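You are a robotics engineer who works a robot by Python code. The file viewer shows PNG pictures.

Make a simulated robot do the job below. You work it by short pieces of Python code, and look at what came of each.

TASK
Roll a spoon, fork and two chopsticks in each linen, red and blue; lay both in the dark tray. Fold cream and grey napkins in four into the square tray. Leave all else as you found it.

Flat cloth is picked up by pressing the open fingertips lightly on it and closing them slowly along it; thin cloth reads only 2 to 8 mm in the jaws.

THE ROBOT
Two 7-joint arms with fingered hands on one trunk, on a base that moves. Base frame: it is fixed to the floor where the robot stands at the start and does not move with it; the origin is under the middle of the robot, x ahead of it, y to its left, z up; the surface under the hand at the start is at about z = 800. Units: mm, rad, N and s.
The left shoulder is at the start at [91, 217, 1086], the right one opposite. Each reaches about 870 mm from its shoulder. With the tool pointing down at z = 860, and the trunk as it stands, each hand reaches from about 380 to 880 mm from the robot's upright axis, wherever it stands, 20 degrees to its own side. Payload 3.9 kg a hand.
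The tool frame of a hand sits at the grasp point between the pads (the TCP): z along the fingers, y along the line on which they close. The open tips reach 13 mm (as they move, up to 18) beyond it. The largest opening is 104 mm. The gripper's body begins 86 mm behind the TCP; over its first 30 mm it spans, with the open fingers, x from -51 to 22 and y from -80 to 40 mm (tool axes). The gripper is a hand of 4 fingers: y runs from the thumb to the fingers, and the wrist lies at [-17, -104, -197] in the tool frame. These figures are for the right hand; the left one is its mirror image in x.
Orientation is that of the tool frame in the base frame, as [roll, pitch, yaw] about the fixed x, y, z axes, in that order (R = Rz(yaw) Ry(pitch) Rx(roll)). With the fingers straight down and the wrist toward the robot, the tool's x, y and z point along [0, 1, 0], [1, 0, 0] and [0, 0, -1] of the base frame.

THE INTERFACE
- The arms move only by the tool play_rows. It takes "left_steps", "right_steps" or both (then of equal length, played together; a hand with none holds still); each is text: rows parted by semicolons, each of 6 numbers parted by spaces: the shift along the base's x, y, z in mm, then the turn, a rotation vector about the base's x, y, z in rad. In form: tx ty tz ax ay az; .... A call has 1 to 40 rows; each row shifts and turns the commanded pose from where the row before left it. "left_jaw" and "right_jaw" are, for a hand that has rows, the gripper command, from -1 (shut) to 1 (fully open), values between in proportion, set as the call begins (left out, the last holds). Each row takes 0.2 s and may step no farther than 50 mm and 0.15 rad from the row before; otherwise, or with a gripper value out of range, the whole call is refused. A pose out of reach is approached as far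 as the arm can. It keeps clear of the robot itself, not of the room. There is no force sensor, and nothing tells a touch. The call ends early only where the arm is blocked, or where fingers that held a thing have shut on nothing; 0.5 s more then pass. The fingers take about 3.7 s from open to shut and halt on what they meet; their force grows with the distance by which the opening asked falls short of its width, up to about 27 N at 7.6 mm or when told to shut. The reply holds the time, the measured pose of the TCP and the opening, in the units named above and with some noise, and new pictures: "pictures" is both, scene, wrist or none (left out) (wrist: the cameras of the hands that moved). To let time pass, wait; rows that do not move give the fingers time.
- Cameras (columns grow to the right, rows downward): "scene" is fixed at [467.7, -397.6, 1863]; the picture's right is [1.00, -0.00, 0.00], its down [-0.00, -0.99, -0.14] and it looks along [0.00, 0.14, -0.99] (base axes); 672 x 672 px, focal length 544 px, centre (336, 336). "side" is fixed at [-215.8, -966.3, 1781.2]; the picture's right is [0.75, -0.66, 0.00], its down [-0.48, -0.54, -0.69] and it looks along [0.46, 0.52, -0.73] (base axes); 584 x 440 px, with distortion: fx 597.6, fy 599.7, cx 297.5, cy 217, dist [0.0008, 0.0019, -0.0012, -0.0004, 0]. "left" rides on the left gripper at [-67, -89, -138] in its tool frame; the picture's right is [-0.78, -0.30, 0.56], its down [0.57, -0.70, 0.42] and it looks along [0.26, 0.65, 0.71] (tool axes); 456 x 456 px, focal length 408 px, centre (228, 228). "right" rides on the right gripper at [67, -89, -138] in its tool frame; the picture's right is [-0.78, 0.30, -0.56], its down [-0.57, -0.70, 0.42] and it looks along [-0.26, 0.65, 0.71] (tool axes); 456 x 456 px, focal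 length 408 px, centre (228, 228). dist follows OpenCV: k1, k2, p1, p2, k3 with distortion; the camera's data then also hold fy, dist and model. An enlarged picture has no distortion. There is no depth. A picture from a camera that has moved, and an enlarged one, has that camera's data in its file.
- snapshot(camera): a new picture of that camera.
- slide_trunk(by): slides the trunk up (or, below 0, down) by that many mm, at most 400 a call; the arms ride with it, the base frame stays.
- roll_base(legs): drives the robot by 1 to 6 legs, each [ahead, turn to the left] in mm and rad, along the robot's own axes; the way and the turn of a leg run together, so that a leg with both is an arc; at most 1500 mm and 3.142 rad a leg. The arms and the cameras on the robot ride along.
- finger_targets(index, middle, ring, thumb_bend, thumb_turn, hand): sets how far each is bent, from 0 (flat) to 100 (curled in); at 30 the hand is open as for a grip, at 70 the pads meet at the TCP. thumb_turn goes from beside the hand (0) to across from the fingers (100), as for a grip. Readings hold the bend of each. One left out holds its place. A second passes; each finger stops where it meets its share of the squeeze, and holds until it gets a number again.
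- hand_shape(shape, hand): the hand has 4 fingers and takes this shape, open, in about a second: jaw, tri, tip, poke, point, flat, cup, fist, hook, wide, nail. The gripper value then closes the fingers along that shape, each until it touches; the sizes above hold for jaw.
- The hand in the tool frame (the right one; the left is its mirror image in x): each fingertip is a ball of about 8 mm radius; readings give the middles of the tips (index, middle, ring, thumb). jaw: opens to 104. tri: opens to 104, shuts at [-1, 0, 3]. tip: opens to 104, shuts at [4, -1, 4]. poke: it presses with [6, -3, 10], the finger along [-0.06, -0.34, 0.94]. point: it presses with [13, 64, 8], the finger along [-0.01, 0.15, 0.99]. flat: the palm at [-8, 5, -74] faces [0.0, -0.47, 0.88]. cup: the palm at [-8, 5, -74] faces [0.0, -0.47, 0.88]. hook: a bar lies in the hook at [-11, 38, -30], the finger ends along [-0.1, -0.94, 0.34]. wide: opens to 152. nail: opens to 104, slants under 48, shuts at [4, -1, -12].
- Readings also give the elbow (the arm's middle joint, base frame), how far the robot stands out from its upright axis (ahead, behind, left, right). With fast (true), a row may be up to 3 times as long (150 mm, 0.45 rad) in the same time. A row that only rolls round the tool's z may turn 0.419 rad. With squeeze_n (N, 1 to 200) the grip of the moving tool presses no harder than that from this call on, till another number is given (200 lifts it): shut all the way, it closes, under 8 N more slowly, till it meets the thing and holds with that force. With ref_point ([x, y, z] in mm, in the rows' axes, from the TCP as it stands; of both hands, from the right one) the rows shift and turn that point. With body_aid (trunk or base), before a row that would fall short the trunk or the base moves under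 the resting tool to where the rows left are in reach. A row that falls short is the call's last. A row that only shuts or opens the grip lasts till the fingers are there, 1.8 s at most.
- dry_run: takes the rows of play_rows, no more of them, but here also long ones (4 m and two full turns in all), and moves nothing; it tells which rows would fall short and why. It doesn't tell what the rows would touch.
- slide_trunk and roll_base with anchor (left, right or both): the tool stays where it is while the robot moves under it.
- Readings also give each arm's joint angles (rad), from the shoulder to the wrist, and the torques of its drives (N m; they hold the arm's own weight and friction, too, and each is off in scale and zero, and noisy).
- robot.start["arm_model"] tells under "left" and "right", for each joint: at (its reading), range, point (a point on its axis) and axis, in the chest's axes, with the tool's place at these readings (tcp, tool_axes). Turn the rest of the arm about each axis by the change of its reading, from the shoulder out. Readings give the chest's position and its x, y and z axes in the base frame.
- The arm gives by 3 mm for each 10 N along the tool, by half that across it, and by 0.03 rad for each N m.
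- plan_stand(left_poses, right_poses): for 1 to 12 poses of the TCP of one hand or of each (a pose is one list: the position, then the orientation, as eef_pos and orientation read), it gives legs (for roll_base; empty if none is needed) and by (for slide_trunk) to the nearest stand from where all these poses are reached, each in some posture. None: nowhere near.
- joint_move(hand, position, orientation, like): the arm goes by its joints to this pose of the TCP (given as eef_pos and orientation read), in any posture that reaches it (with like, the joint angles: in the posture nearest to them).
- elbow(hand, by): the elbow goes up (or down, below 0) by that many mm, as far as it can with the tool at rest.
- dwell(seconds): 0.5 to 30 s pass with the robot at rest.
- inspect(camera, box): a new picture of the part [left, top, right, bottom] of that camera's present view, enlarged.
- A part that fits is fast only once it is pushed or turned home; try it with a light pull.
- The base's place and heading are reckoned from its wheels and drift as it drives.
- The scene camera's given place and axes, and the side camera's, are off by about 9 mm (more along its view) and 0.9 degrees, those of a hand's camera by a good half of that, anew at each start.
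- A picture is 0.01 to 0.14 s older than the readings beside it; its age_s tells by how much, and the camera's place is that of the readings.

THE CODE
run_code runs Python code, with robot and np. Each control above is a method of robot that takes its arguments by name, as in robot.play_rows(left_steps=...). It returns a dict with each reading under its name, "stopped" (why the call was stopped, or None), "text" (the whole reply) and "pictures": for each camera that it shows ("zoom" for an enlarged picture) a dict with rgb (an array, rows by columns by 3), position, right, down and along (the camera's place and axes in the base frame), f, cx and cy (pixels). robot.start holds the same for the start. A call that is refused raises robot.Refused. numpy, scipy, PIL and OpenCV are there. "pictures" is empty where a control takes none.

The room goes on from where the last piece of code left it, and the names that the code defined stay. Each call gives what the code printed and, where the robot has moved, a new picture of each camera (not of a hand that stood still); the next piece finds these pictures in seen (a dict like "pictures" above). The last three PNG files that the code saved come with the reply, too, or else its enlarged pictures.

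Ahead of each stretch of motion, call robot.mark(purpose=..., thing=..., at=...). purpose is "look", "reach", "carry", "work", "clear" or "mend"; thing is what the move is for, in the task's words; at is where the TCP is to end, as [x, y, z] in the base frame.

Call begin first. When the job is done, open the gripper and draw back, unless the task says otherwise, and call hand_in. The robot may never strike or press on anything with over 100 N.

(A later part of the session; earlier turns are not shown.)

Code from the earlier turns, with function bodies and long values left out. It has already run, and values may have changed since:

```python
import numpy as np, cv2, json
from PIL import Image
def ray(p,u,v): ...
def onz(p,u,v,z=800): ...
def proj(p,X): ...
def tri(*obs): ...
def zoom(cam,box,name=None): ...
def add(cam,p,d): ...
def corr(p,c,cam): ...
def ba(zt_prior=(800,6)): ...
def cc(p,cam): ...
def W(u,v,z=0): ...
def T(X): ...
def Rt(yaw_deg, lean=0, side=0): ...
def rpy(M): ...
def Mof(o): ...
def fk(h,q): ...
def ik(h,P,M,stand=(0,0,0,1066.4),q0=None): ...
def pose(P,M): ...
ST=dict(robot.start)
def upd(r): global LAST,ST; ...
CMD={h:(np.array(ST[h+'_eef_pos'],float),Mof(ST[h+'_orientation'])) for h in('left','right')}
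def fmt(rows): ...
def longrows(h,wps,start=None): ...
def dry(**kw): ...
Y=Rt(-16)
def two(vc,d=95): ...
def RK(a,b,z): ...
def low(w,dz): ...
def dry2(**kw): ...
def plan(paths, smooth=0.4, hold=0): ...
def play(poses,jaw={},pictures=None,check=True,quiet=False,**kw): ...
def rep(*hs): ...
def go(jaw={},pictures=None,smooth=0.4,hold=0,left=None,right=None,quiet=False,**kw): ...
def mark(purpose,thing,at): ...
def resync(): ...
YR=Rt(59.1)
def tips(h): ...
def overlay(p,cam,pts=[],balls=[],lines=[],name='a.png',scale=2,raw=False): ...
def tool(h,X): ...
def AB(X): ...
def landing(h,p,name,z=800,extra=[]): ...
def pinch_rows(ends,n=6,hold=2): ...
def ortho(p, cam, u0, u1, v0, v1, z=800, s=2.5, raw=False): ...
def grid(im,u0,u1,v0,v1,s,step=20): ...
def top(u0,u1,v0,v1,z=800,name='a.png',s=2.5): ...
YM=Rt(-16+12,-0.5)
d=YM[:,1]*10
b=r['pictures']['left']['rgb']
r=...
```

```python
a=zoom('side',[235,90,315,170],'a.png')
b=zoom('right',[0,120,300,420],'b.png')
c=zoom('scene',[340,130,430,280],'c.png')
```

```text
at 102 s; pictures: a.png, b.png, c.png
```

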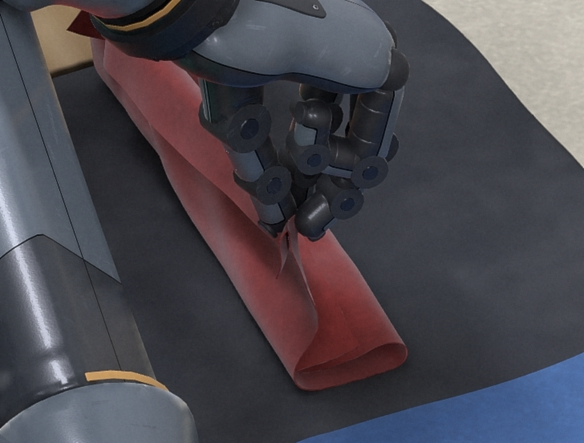

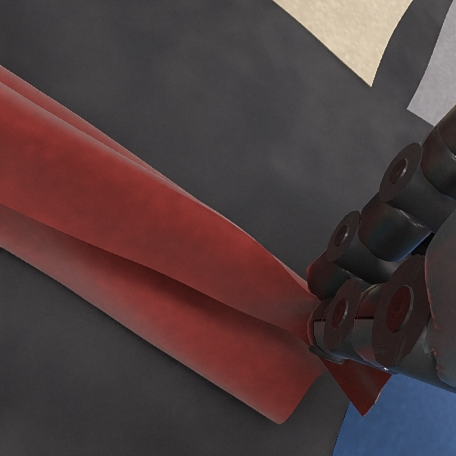

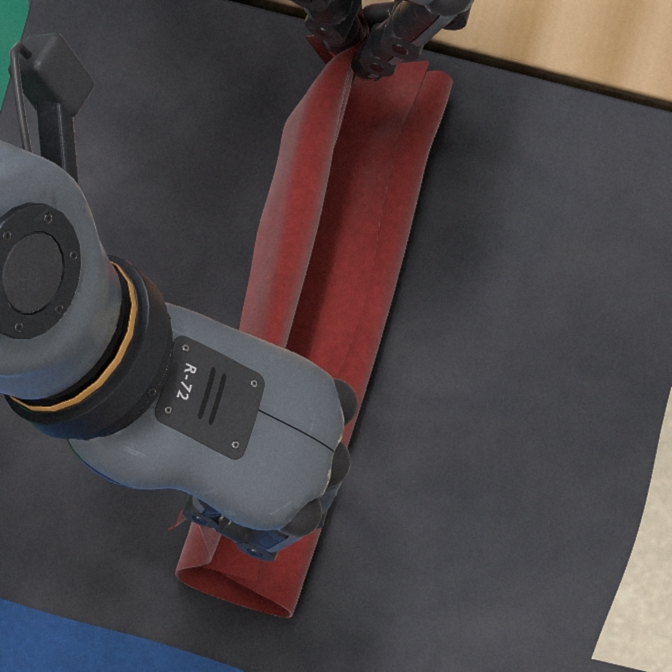

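```python
mark('work','red linen',W(620,78,826))
R_=[(535,898,50),(573,890,70),(603,864,70),(620,828,70)]
L_=[(533,886,50),(566,880,70),(593,857,70),(608,827,70)]
r=go(right=[(W(u,78,z),Y,s) for u,z,s in R_],left=[(W(u,271,z),Y,s) for u,z,s in L_],pictures='wrist')
_=top(440,700,20,330,z=812,name='a.png')
a=zoom('side',[240,85,330,170],'c.png')
```

```text
t=105.3 left uvz [608.  271.2 827. ] err [0.  0.2 0. ] rot [ 0.  -0.1  0.3] w 0.0 bend [70.0, 71.0, 100.0, 70.0, 100.0]
    tips [[-7.0, 3.6, 4.5], [10.2, 2.5, 4.8], [30.5, -4.8, -63.9], [1.1, -9.4, 4.3]] q [1.1, 0.78, -1.31, 1.24, -2.11, 0.7, -2.52] tau [18.8, 4.87, 9.28, 1.49, 0.29, -0.79, 0.04]
t=105.3 right uvz [619.7  77.1 828.5] err [-0.3 -0.9  0.5] rot [0.1 0.  0. ] w 0.0 bend [70.0, 71.0, 100.0, 70.0, 100.0]
    tips [[6.8, 0.7, 3.5], [-11.0, 0.5, 5.8], [-29.8, -4.4, -64.7], [-2.0, -10.0, 3.5]] q [0.56, 0.47, -0.87, 1.6, 0.12, -1.38, 1.26] tau [14.04, 2.0, 5.94, 5.56, -1.47, 0.19, 0.08]
at 106 s; pictures: scene, right, left, side, a.png, c.png
```

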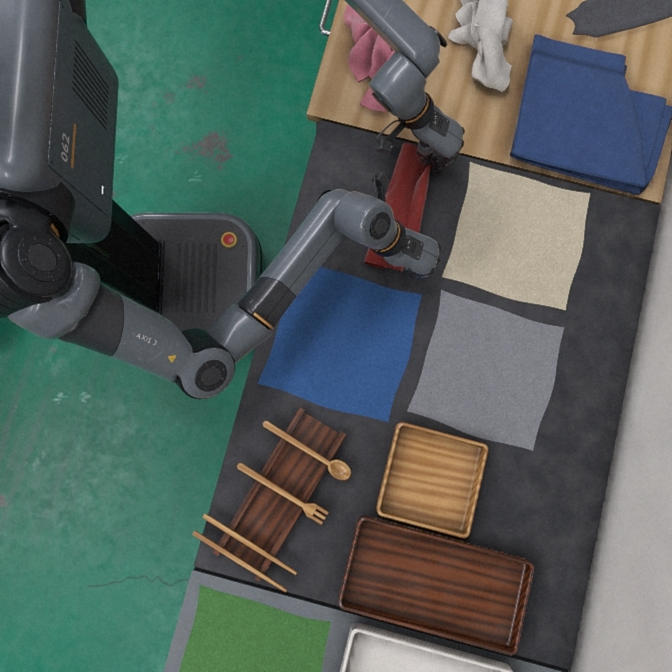

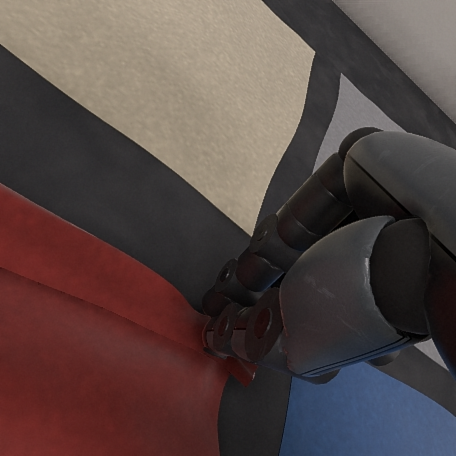

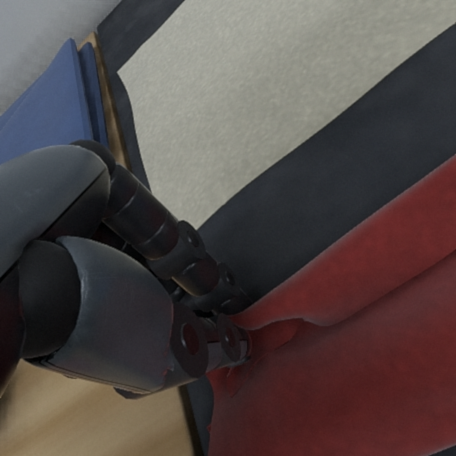

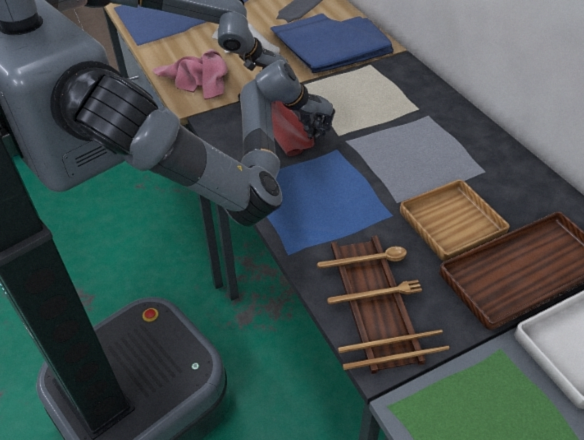

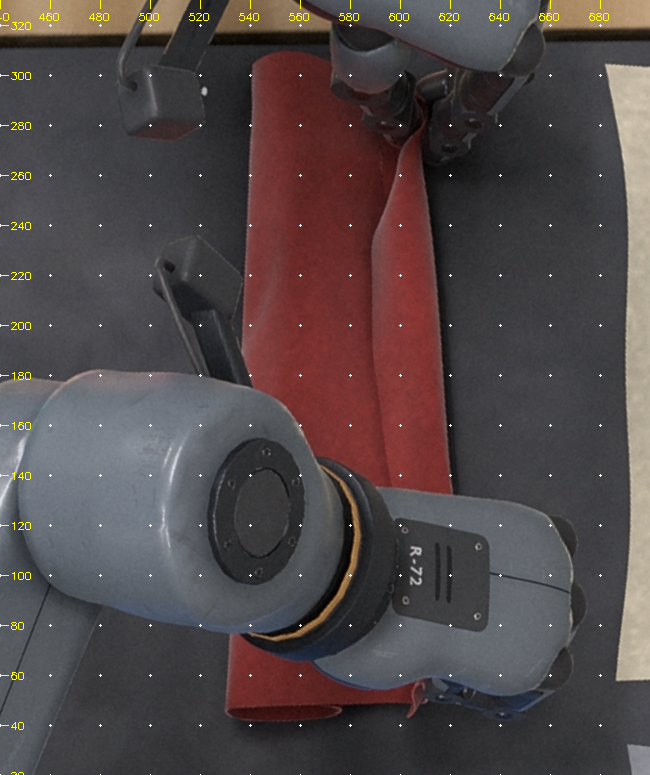

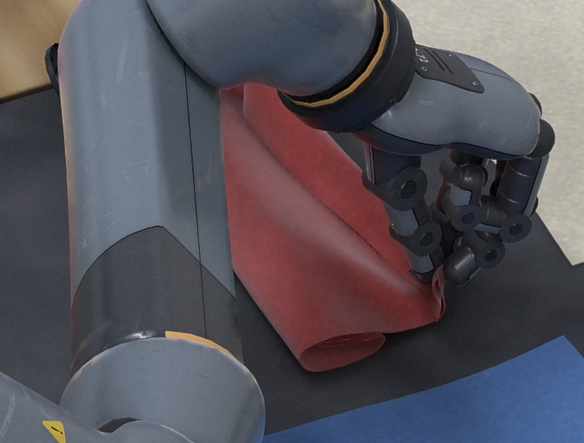

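```python
mark('clear','red linen',W(634,78,860))
r=go(right=[(W(633,78,823),Y,-0.9),(W(636,78,858),Y,90)],left=[(W(621,271,823),Y,-0.9),(W(624,274,858),Y,90)],jaw={'left':30,'right':30},smooth=0.3,pictures='wrist')
a=zoom('side',[240,85,330,170],'c.png')
_=top(440,700,20,330,z=812,name='a.png')
```

```text
t=108.9 left uvz [624.9 273.9 858.9] err [ 0.9 -0.1  0.9] rot [ 0.1 -0.2  0.3] w 30.8 bend [59.0, 58.0, 95.0, 58.0, 100.0]
    tips [[-8.7, 24.2, 4.2], [10.3, 23.7, 4.2], [29.5, -6.9, -54.2], [-0.2, -23.6, 2.4]] q [1.15, 0.78, -1.28, 1.21, -2.05, 0.74, -2.58] tau [19.67, 5.35, 9.29, 1.25, 0.49, -0.69, 0.03]
t=108.9 right uvz [635.5  77.2 858.6] err [-0.5 -0.8  0.6] rot [-0.  -0.  -0.1] w 29.2 bend [58.0, 58.0, 95.0, 59.0, 100.0]
    tips [[8.3, 22.3, 4.7], [-10.7, 22.7, 3.5], [-29.8, -7.0, -54.0], [0.6, -23.4, 2.8]] q [0.61, 0.47, -0.83, 1.6, 0.16, -1.42, 1.22] tau [15.58, 2.33, 6.38, 5.4, -1.34, 0.21, 0.08]
at 109 s; pictures: scene, right, left, side, c.png, a.png
```

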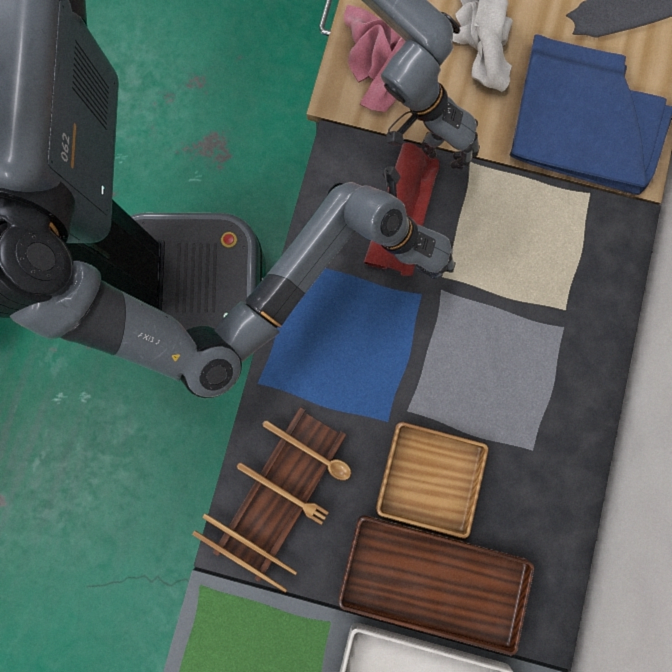

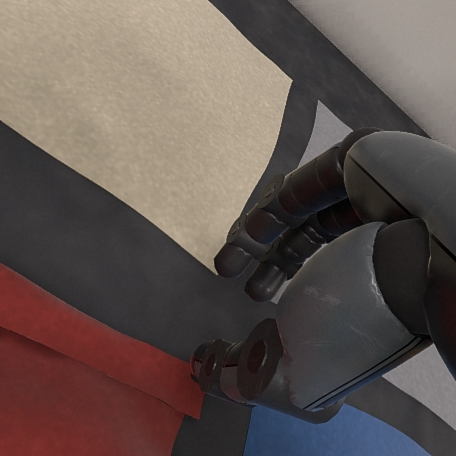

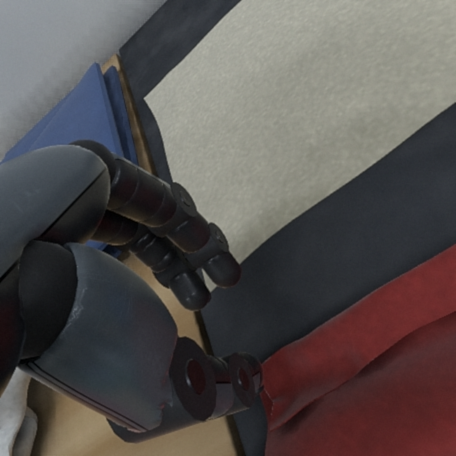

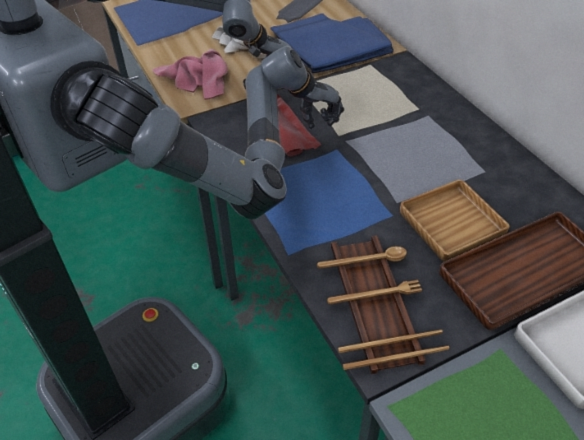

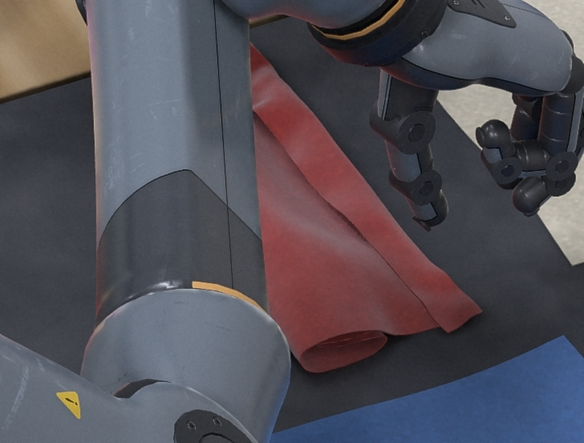

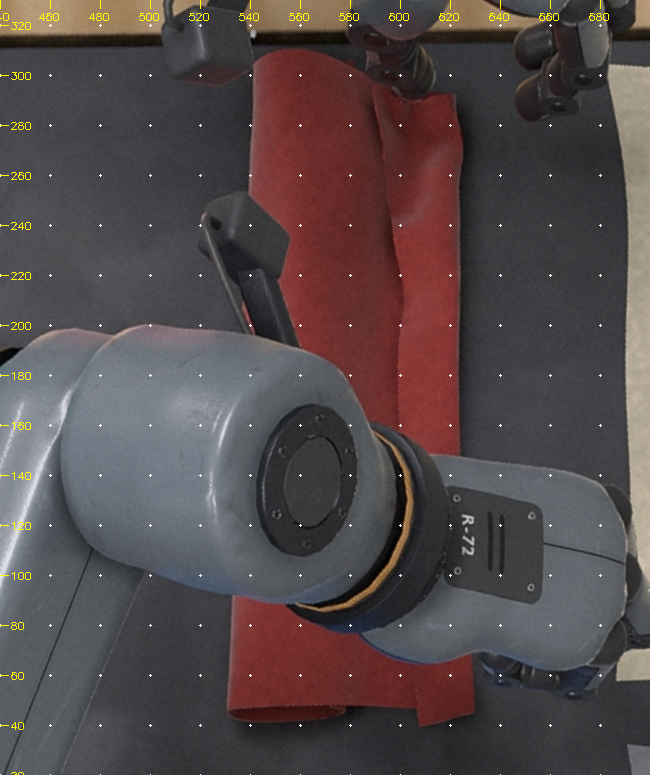

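```python
zz=cc(zoom('scene',[250,385,372,507],'b.png'),'scene')
tgt=RK(596,-186,822.5)
mark('reach','spoon',tgt)
r=go(right=[(W(610,20,872),Rt(-10),220),(RK(596,-165,870),Rt(57),235),(RK(596,-186,845),YR,130),(tgt,YR,50)],
     left=[(W(622,250,880),Y,200),(W(622,110,900),Y,200),(W(622,105,900),Y,200),(W(622,105,900),Y,200)],jaw={'right':30,'left':40},pictures='wrist')
ln=[(RK(500,b,824),RK(688,b,824)) for b in(-185.7,-274)]
overlay(r['pictures']['right'],'right',balls=tips('right'),lines=ln,name='a.png')
a=zoom('side',[250,100,330,170],'c.png')
```

```text
t=112.4 left uvz [622.8 104.9 900.3] err [ 0.8 -0.1  0.3] rot [ 0.1 -0.1  0.2] w 38.8 bend [55.0, 55.0, 95.0, 57.0, 100.0]
    tips [[-9.0, 28.2, 4.2], [11.6, 28.2, 4.4], [29.5, -6.9, -54.2], [0.4, -28.2, 3.3]] q [1.32, 0.5, -1.31, 1.25, -2.22, 0.98, -2.23] tau [19.21, 3.65, 9.77, 1.46, 0.14, -0.59, 0.0]
t=112.4 right uvz [ 528.  -334.1  823.2] err [-0.1 -1.1  0.7] rot [-0.   0.1  0.3] w 29.2 bend [58.0, 58.0, 95.0, 59.0, 100.0]
    tips [[8.3, 22.3, 4.7], [-10.7, 22.7, 3.5], [-29.8, -7.0, -54.0], [0.6, -23.4, 2.8]] q [-0.25, 1.42, -0.1, 1.7, 2.03, -0.96, -1.27] tau [6.33, 12.95, 8.8, 0.86, 0.04, 0.17, 0.1]
at 112 s; pictures: scene, right, left, side, b.png, a.png, c.png
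```

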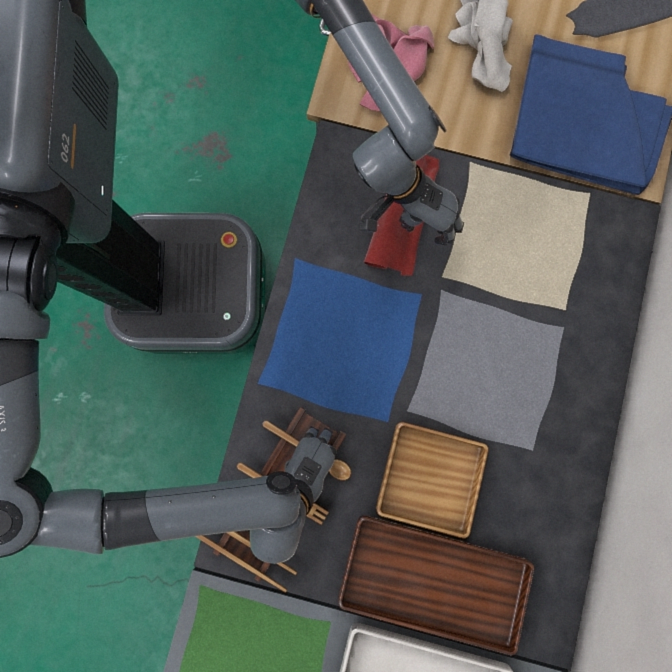

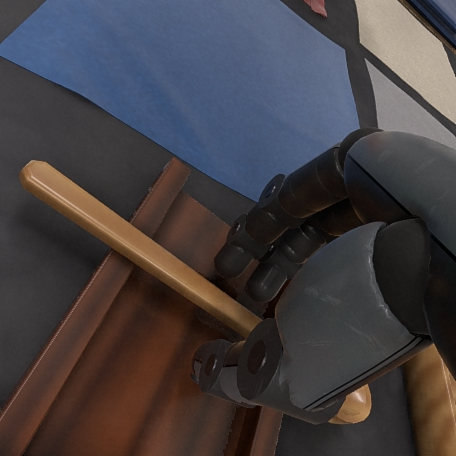

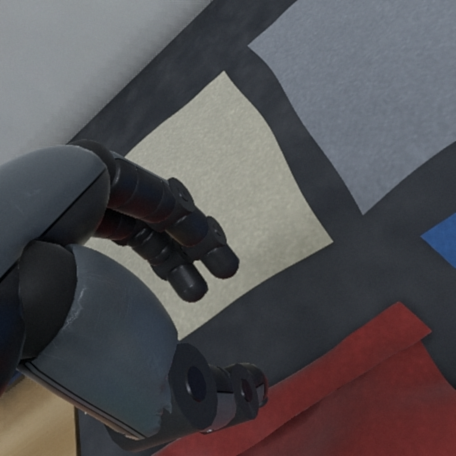

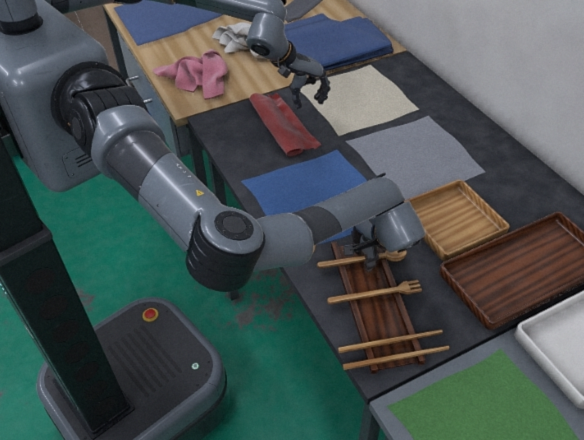

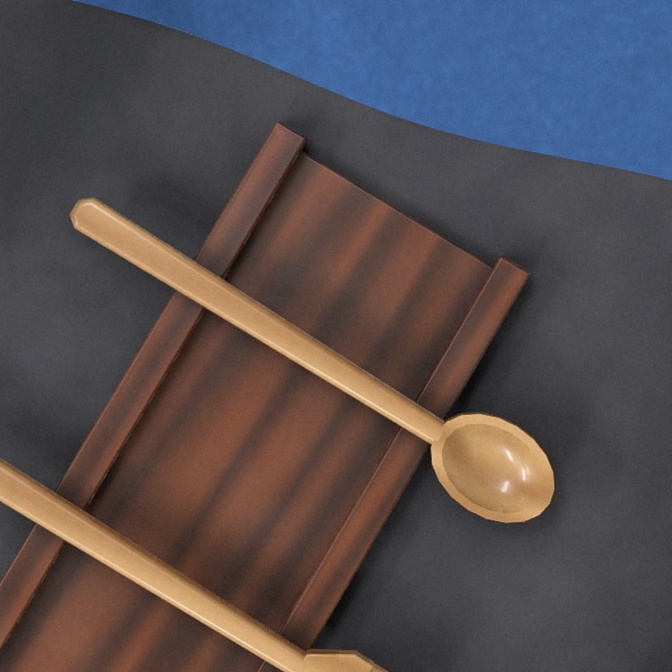

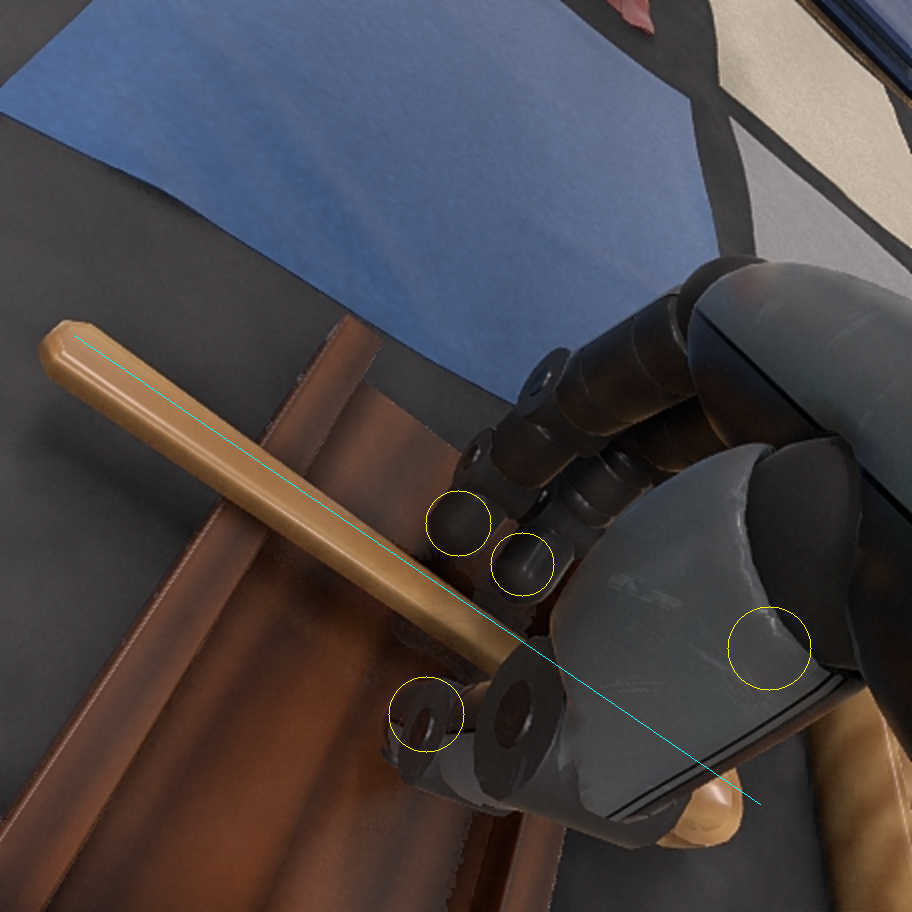

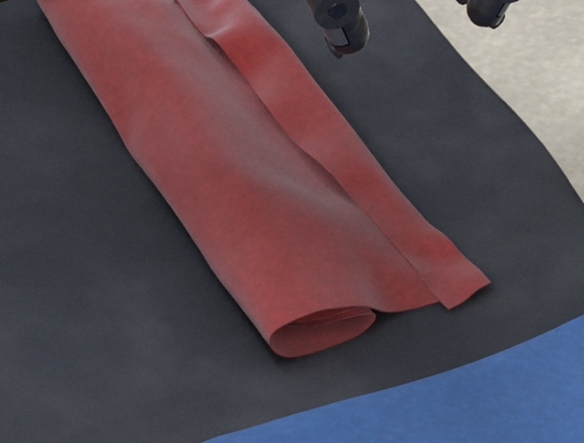

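```python
r=play({'right':[CMD['right']]*4},jaw={'right':0},squeeze_n=10,quiet=True)
tgt=W(574,-114,818)
mark('carry','spoon',tgt)
P0=CMD['right'][0]
r=go(right=[(P0+[0,0,32],YR,90),(P0+W(8,60,48),Rt(40),220),(W(574,-120,858),Rt(-12),235),(W(574,-114,840),Y,130),(tgt,Y,60)],pictures='wrist')
_=top(480,700,-260,40,z=815,name='a.png')
```

```text
t=118.0 right uvz [ 573.1 -115.3  818.3] err [-0.9 -1.3  0.3] rot [-0.2 -0.   0.3] w 3.2 bend [68.0, 69.0, 100.0, 68.0, 100.0]
    tips [[7.6, 9.6, 5.3], [-11.4, 9.2, 4.3], [-30.0, -6.1, -64.2], [0.2, -12.0, 2.7]] q [0.1, 0.93, -0.63, 2.03, 0.18, -1.19, 1.19] tau [8.54, 6.71, 7.04, 4.81, -1.43, 0.3, 0.12]
at 118 s; pictures: scene, right, side, a.png
```

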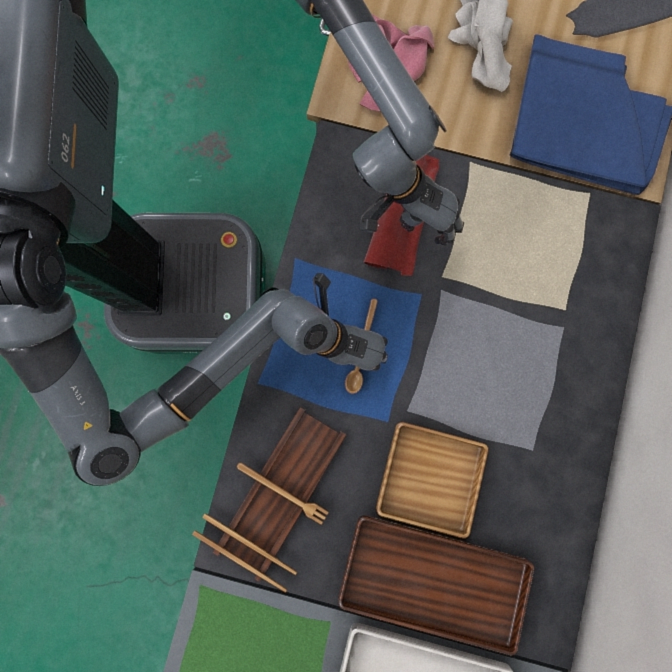

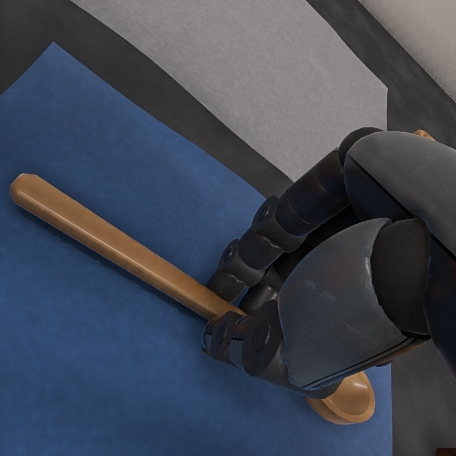

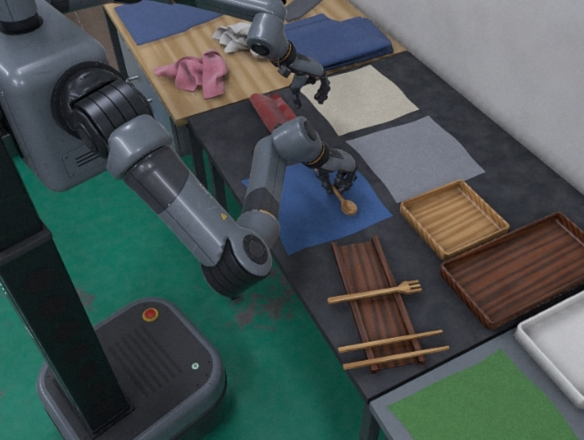

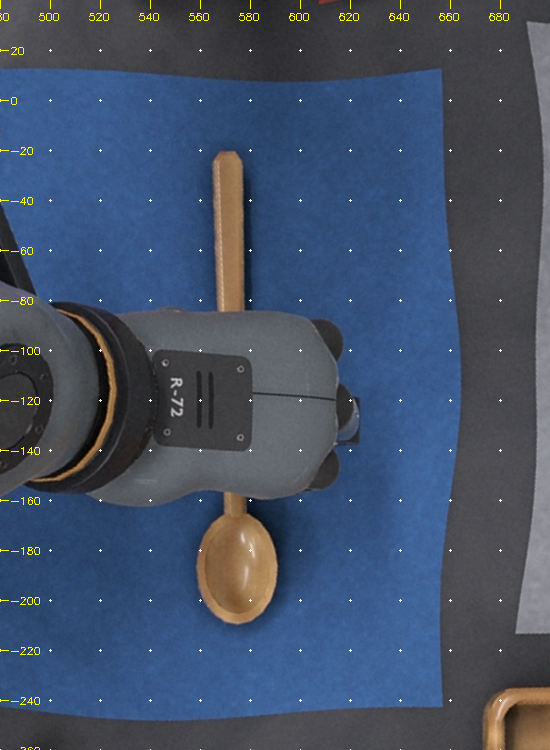

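```python
mark('clear','spoon',W(574,-114,845))
r=play({'right':[CMD['right']]*2},jaw={'right':22},quiet=True)
tgt=RK(581,-400.5,821)
mark('reach','chopsticks',tgt)
r=go(right=[(W(574,-114,846),Y,120),(W(570,-150,865),Rt(-10),230),(RK(581,-380,866),Rt(57),235),(RK(581,-400.5,843),YR,130),(tgt,YR,50)],jaw={'right':56},pictures='wrist')
ln=[(RK(492,b,822.5),RK(688,b,820)) for b in(-384.7,-419)]
overlay(r['pictures']['right'],'right',balls=tips('right'),lines=ln,name='b.png')
_=top(480,700,-260,40,z=811,name='a.png')
```

```text
t=123.5 right uvz [ 458.2 -537.7  821.4] err [-0.3 -1.3  0.4] rot [ 0.2 -0.2 -0. ] w 54.8 bend [49.0, 48.0, 95.0, 48.0, 100.0]
    tips [[8.6, 34.7, 4.6], [-11.1, 36.1, 4.0], [-29.9, -7.4, -53.8], [0.2, -37.0, 2.4]] q [-0.4, 1.26, 0.25, 1.18, 2.04, -1.41, -1.75] tau [2.99, 15.17, 7.8, 0.84, 0.04, -0.2, 0.09]
at 123 s; pictures: scene, right, side, b.png, a.png
```

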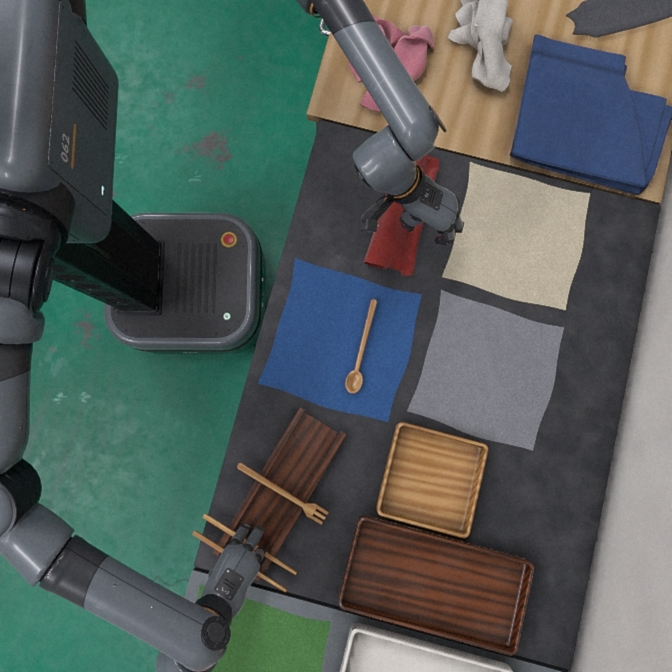

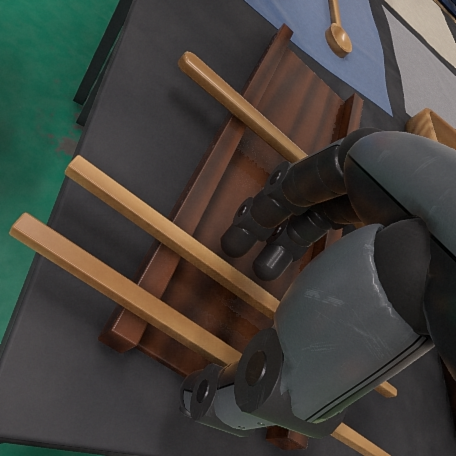

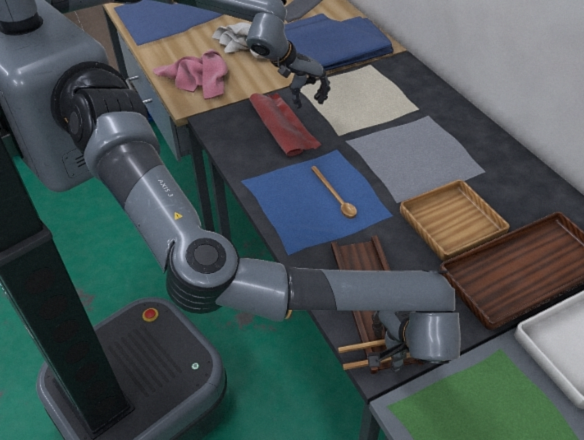

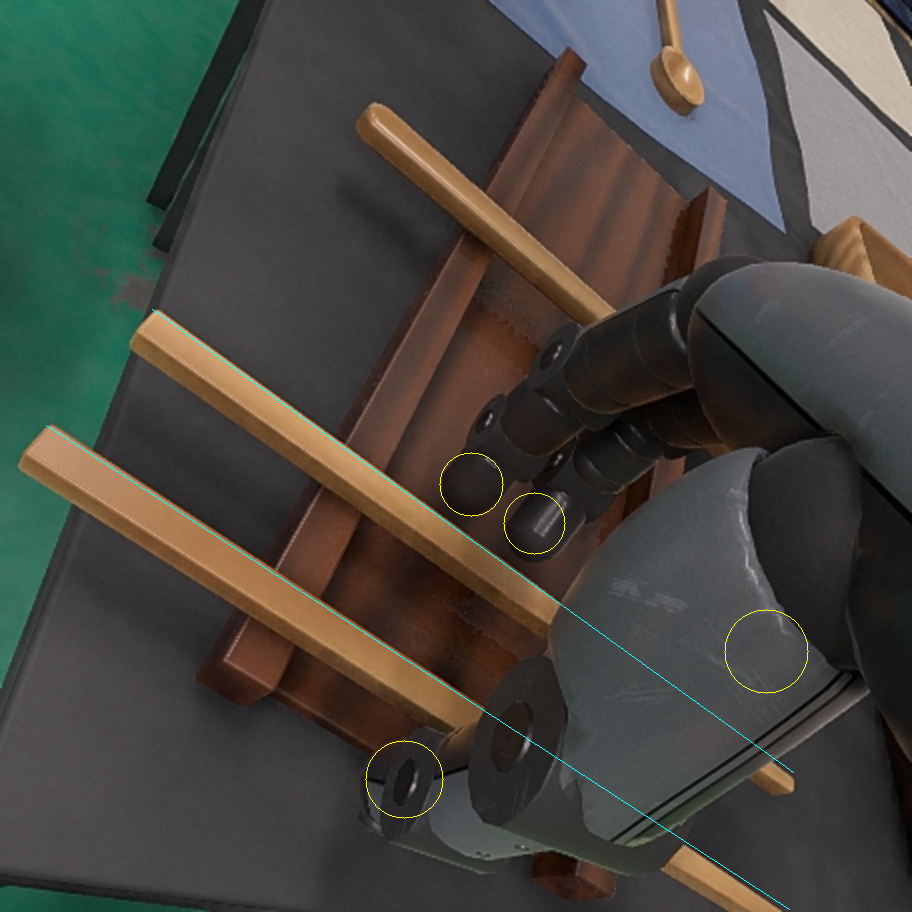

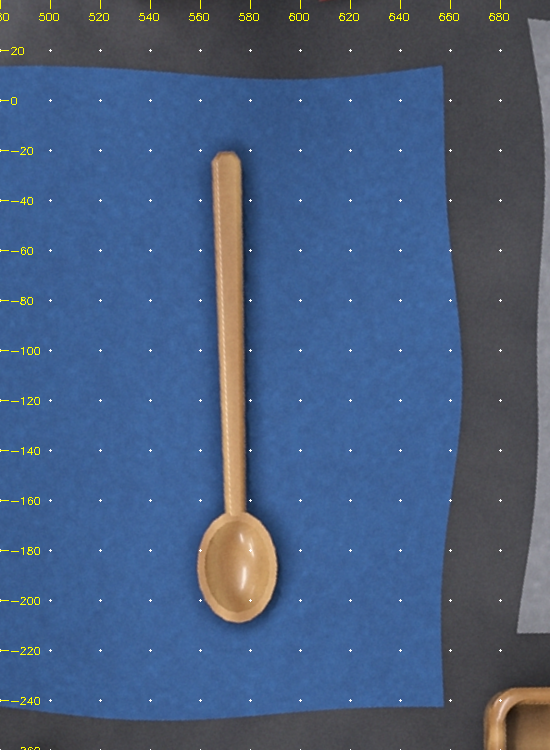

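```python
r=play({'right':[CMD['right']]*3},jaw={'right':0},squeeze_n=10,pictures='wrist')
assert ST['right_grip_width']>7
R5=r['pictures']['right']['rgb']; Image.fromarray(R5).save('b.png')
tgt=W(545,-104,818); YP=Rt(-14.3)
mark('carry','chopsticks',tgt)
P0=CMD['right'][0]
r=go(right=[(P0+[0,0,32],YR,90),(P0+W(8,70,50),Rt(48),220),(W(545,-120,862),Rt(-11),235),(W(545,-104,842),YP,130),(tgt,YP,60)],pictures='wrist')
_=top(480,700,-260,40,z=813,name='a.png')
```

```text
t=129.0 right uvz [ 458.  -537.7  821.6] err [-0.5 -1.3  0.6] rot [ 0.2 -0.2 -0. ] w 10.4 bend [67.0, 67.0, 100.0, 65.0, 100.0]
    tips [[8.4, 11.9, 4.0], [-10.8, 12.9, 4.1], [-30.0, -5.5, -64.3], [-0.3, -15.0, 3.3]] q [-0.4, 1.26, 0.25, 1.18, 2.04, -1.41, -1.75] tau [3.36, 15.38, 7.9, 1.04, 0.06, -0.27, 0.1]
t=133.0 right uvz [ 544.5 -104.8  818.7] err [-0.5 -0.8  0.7] rot [-0.2  0.  -0. ] w 10.4 bend [67.0, 67.0, 100.0, 65.0, 100.0]
    tips [[8.4, 11.9, 4.0], [-10.8, 12.9, 4.1], [-30.0, -5.5, -64.3], [-0.3, -15.0, 3.3]] q [-0.02, 0.8, -0.56, 2.1, 0.08, -1.25, 1.08] tau [7.09, 4.74, 5.71, 6.01, -1.43, 0.36, 0.14]
at 133 s; pictures: scene, right, side, b.png, a.png
```

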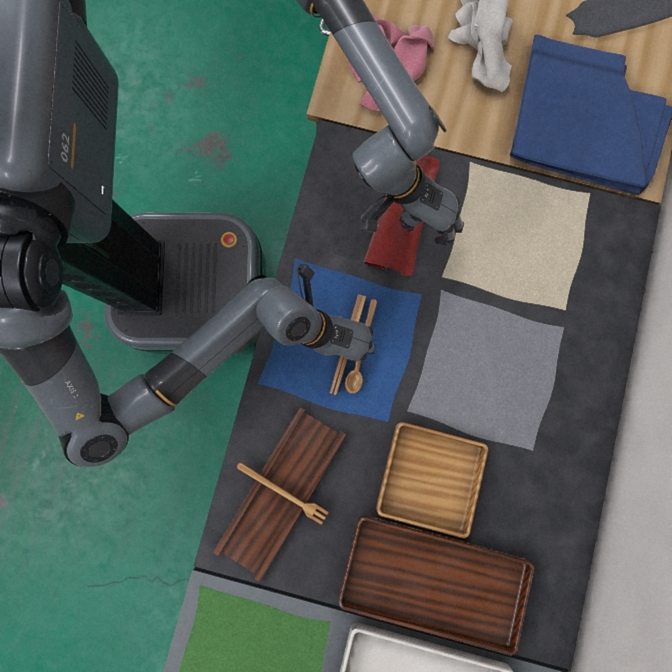

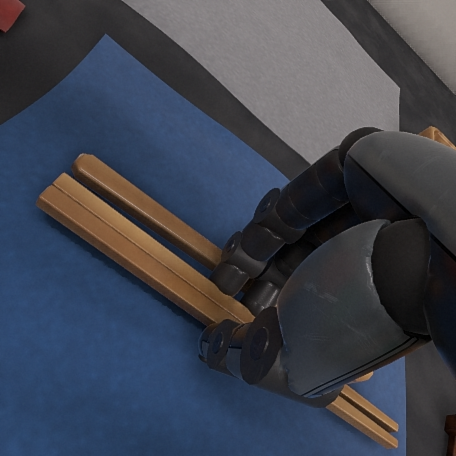

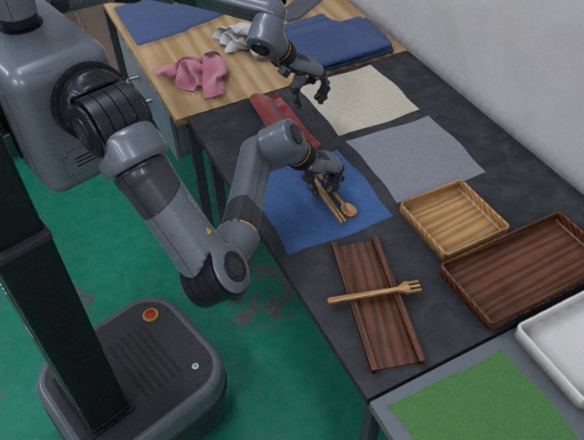

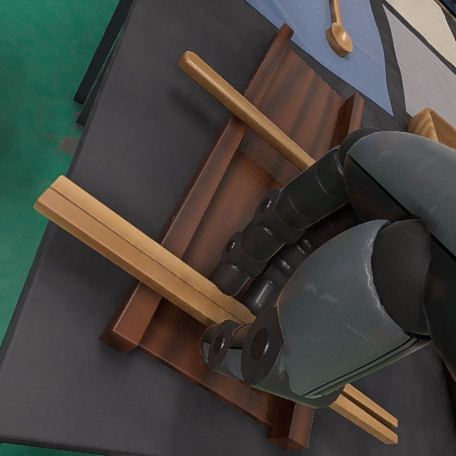

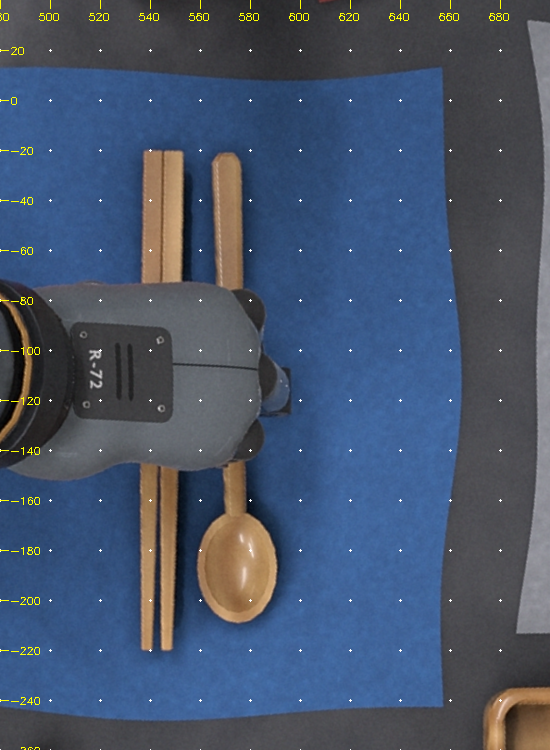

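```python
YP=Rt(-12.5)
mark('carry','chopsticks',W(545.5,-100,817))
r=go(right=[(W(545.5,-100,817),YP,-0.3)],smooth=0.1,quiet=True)
mark('clear','chopsticks',W(541,-100,845))
r=play({'right':[(W(544,-100,817.5),YP),(W(542,-100,818),YP),(W(541,-100,819),YP)]},jaw={'right':24},quiet=True)
tgt=RK(592,-275,822.5)
mark('reach','fork',tgt)
r=go(right=[(W(541,-100,846),YP,120),(W(538,-140,865),Rt(-6),230),(RK(592,-258,866),Rt(57),235),(RK(592,-275,845),YR,130),(tgt,YR,50)],pictures='wrist')
overlay(r['pictures']['right'],'right',balls=tips('right'),lines=[(RK(500,-275,824),RK(688,-275,824))],name='b.png')
_=top(480,700,-260,40,z=811,name='a.png')
```

```text
t=139.6 right uvz [ 500.7 -419.3  822.6] err [-0.7 -1.4  0.1] rot [ 0.1 -0.   0. ] w 22.8 bend [61.0, 61.0, 95.0, 61.0, 100.0]
    tips [[8.9, 18.7, 4.3], [-11.2, 20.6, 4.3], [-29.9, -6.8, -52.9], [-0.1, -21.0, 2.9]] q [-0.41, 1.29, 0.16, 1.54, 2.0, -1.17, -1.44] tau [4.64, 12.94, 8.75, 1.34, -0.02, 0.06, 0.17]
at 140 s; pictures: scene, right, side, b.png, a.png
```

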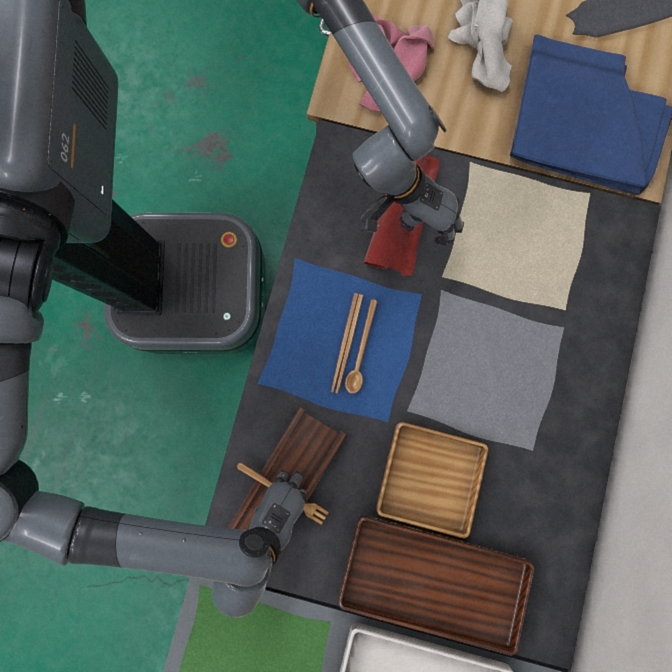

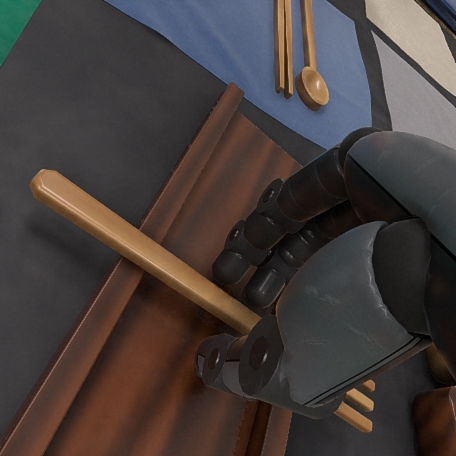

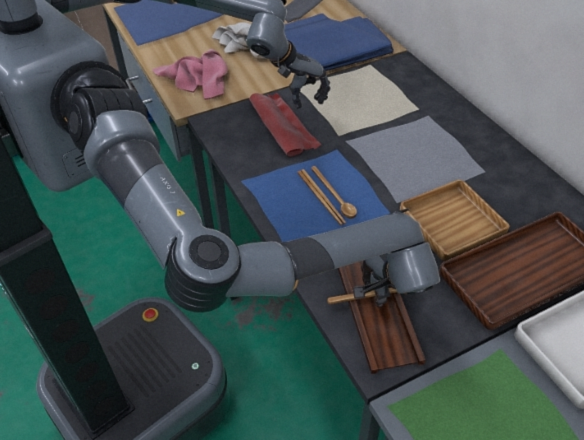

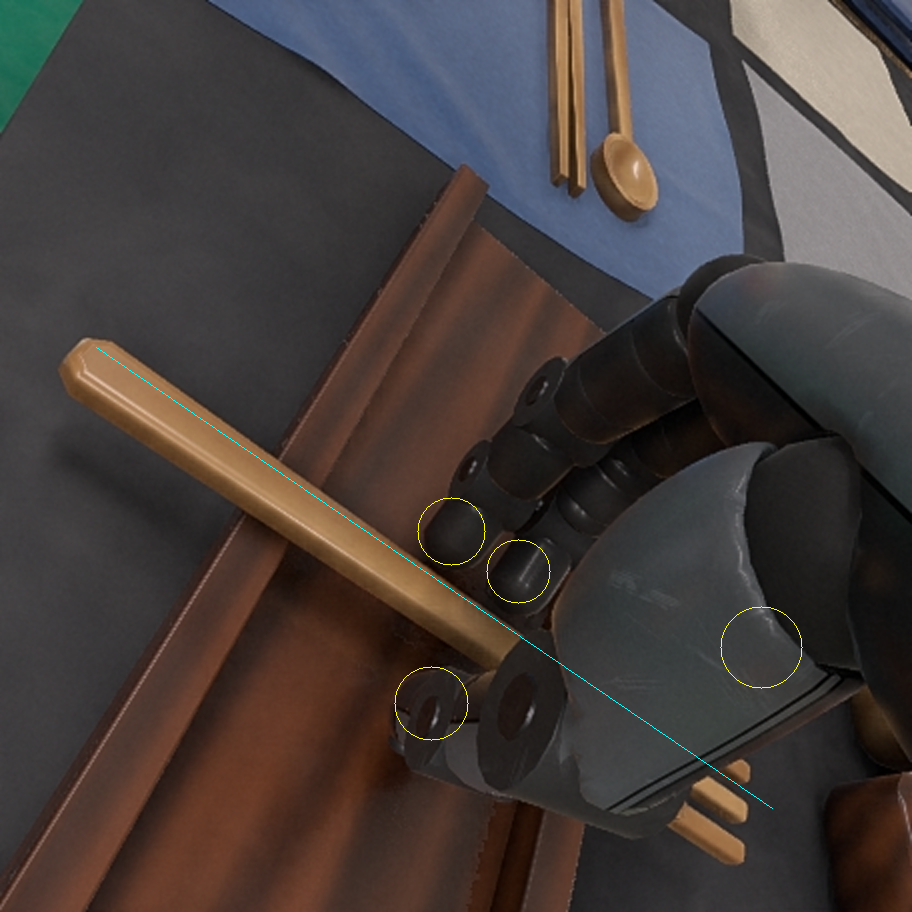

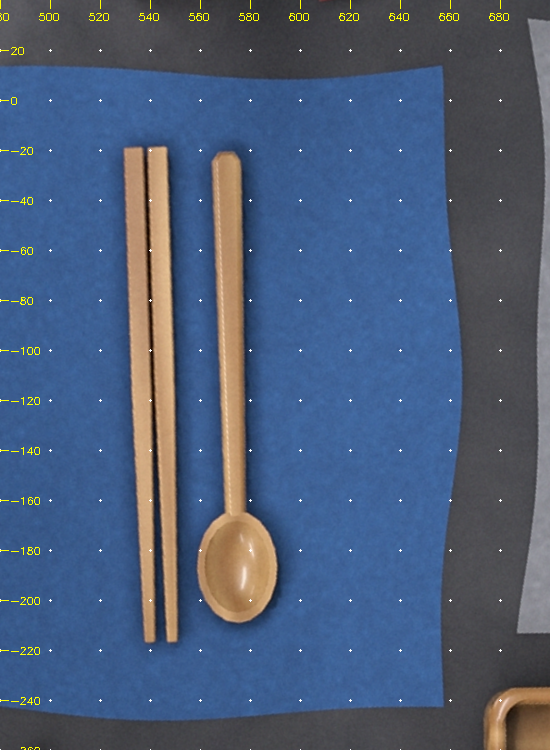

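```python
r=play({'right':[CMD['right']]*3},jaw={'right':0},squeeze_n=10,quiet=True)
assert ST['right_grip_width']>2
YP=Rt(-12.8); tgt=W(562.5,-113,827)
mark('carry','fork',tgt)
P0=CMD['right'][0]
r=go(right=[(P0+[0,0,32],YR,90),(P0+W(8,60,48),Rt(42),220),(W(562,-122,862),Rt(-9),235),(W(562.5,-113,848),YP,130),(tgt,YP,60)],pictures='wrist')
_=top(480,700,-260,40,z=818,name='a.png')
```

```text
t=145.0 right uvz [ 561.7 -113.4  826.9] err [-0.8 -0.4 -0.1] rot [ 0.1  0.2 -0.1] w 4.4 bend [69.0, 69.0, 100.0, 68.0, 100.0]
    tips [[8.3, 9.2, 4.2], [-11.1, 10.3, 3.5], [-29.1, -5.2, -64.6], [-0.3, -12.1, 2.3]] q [0.04, 0.9, -0.57, 2.08, 0.18, -1.2, 1.1] tau [8.92, 5.75, 6.61, 5.03, -1.5, 0.21, 0.2]
at 145 s; pictures: scene, right, side, a.png
```

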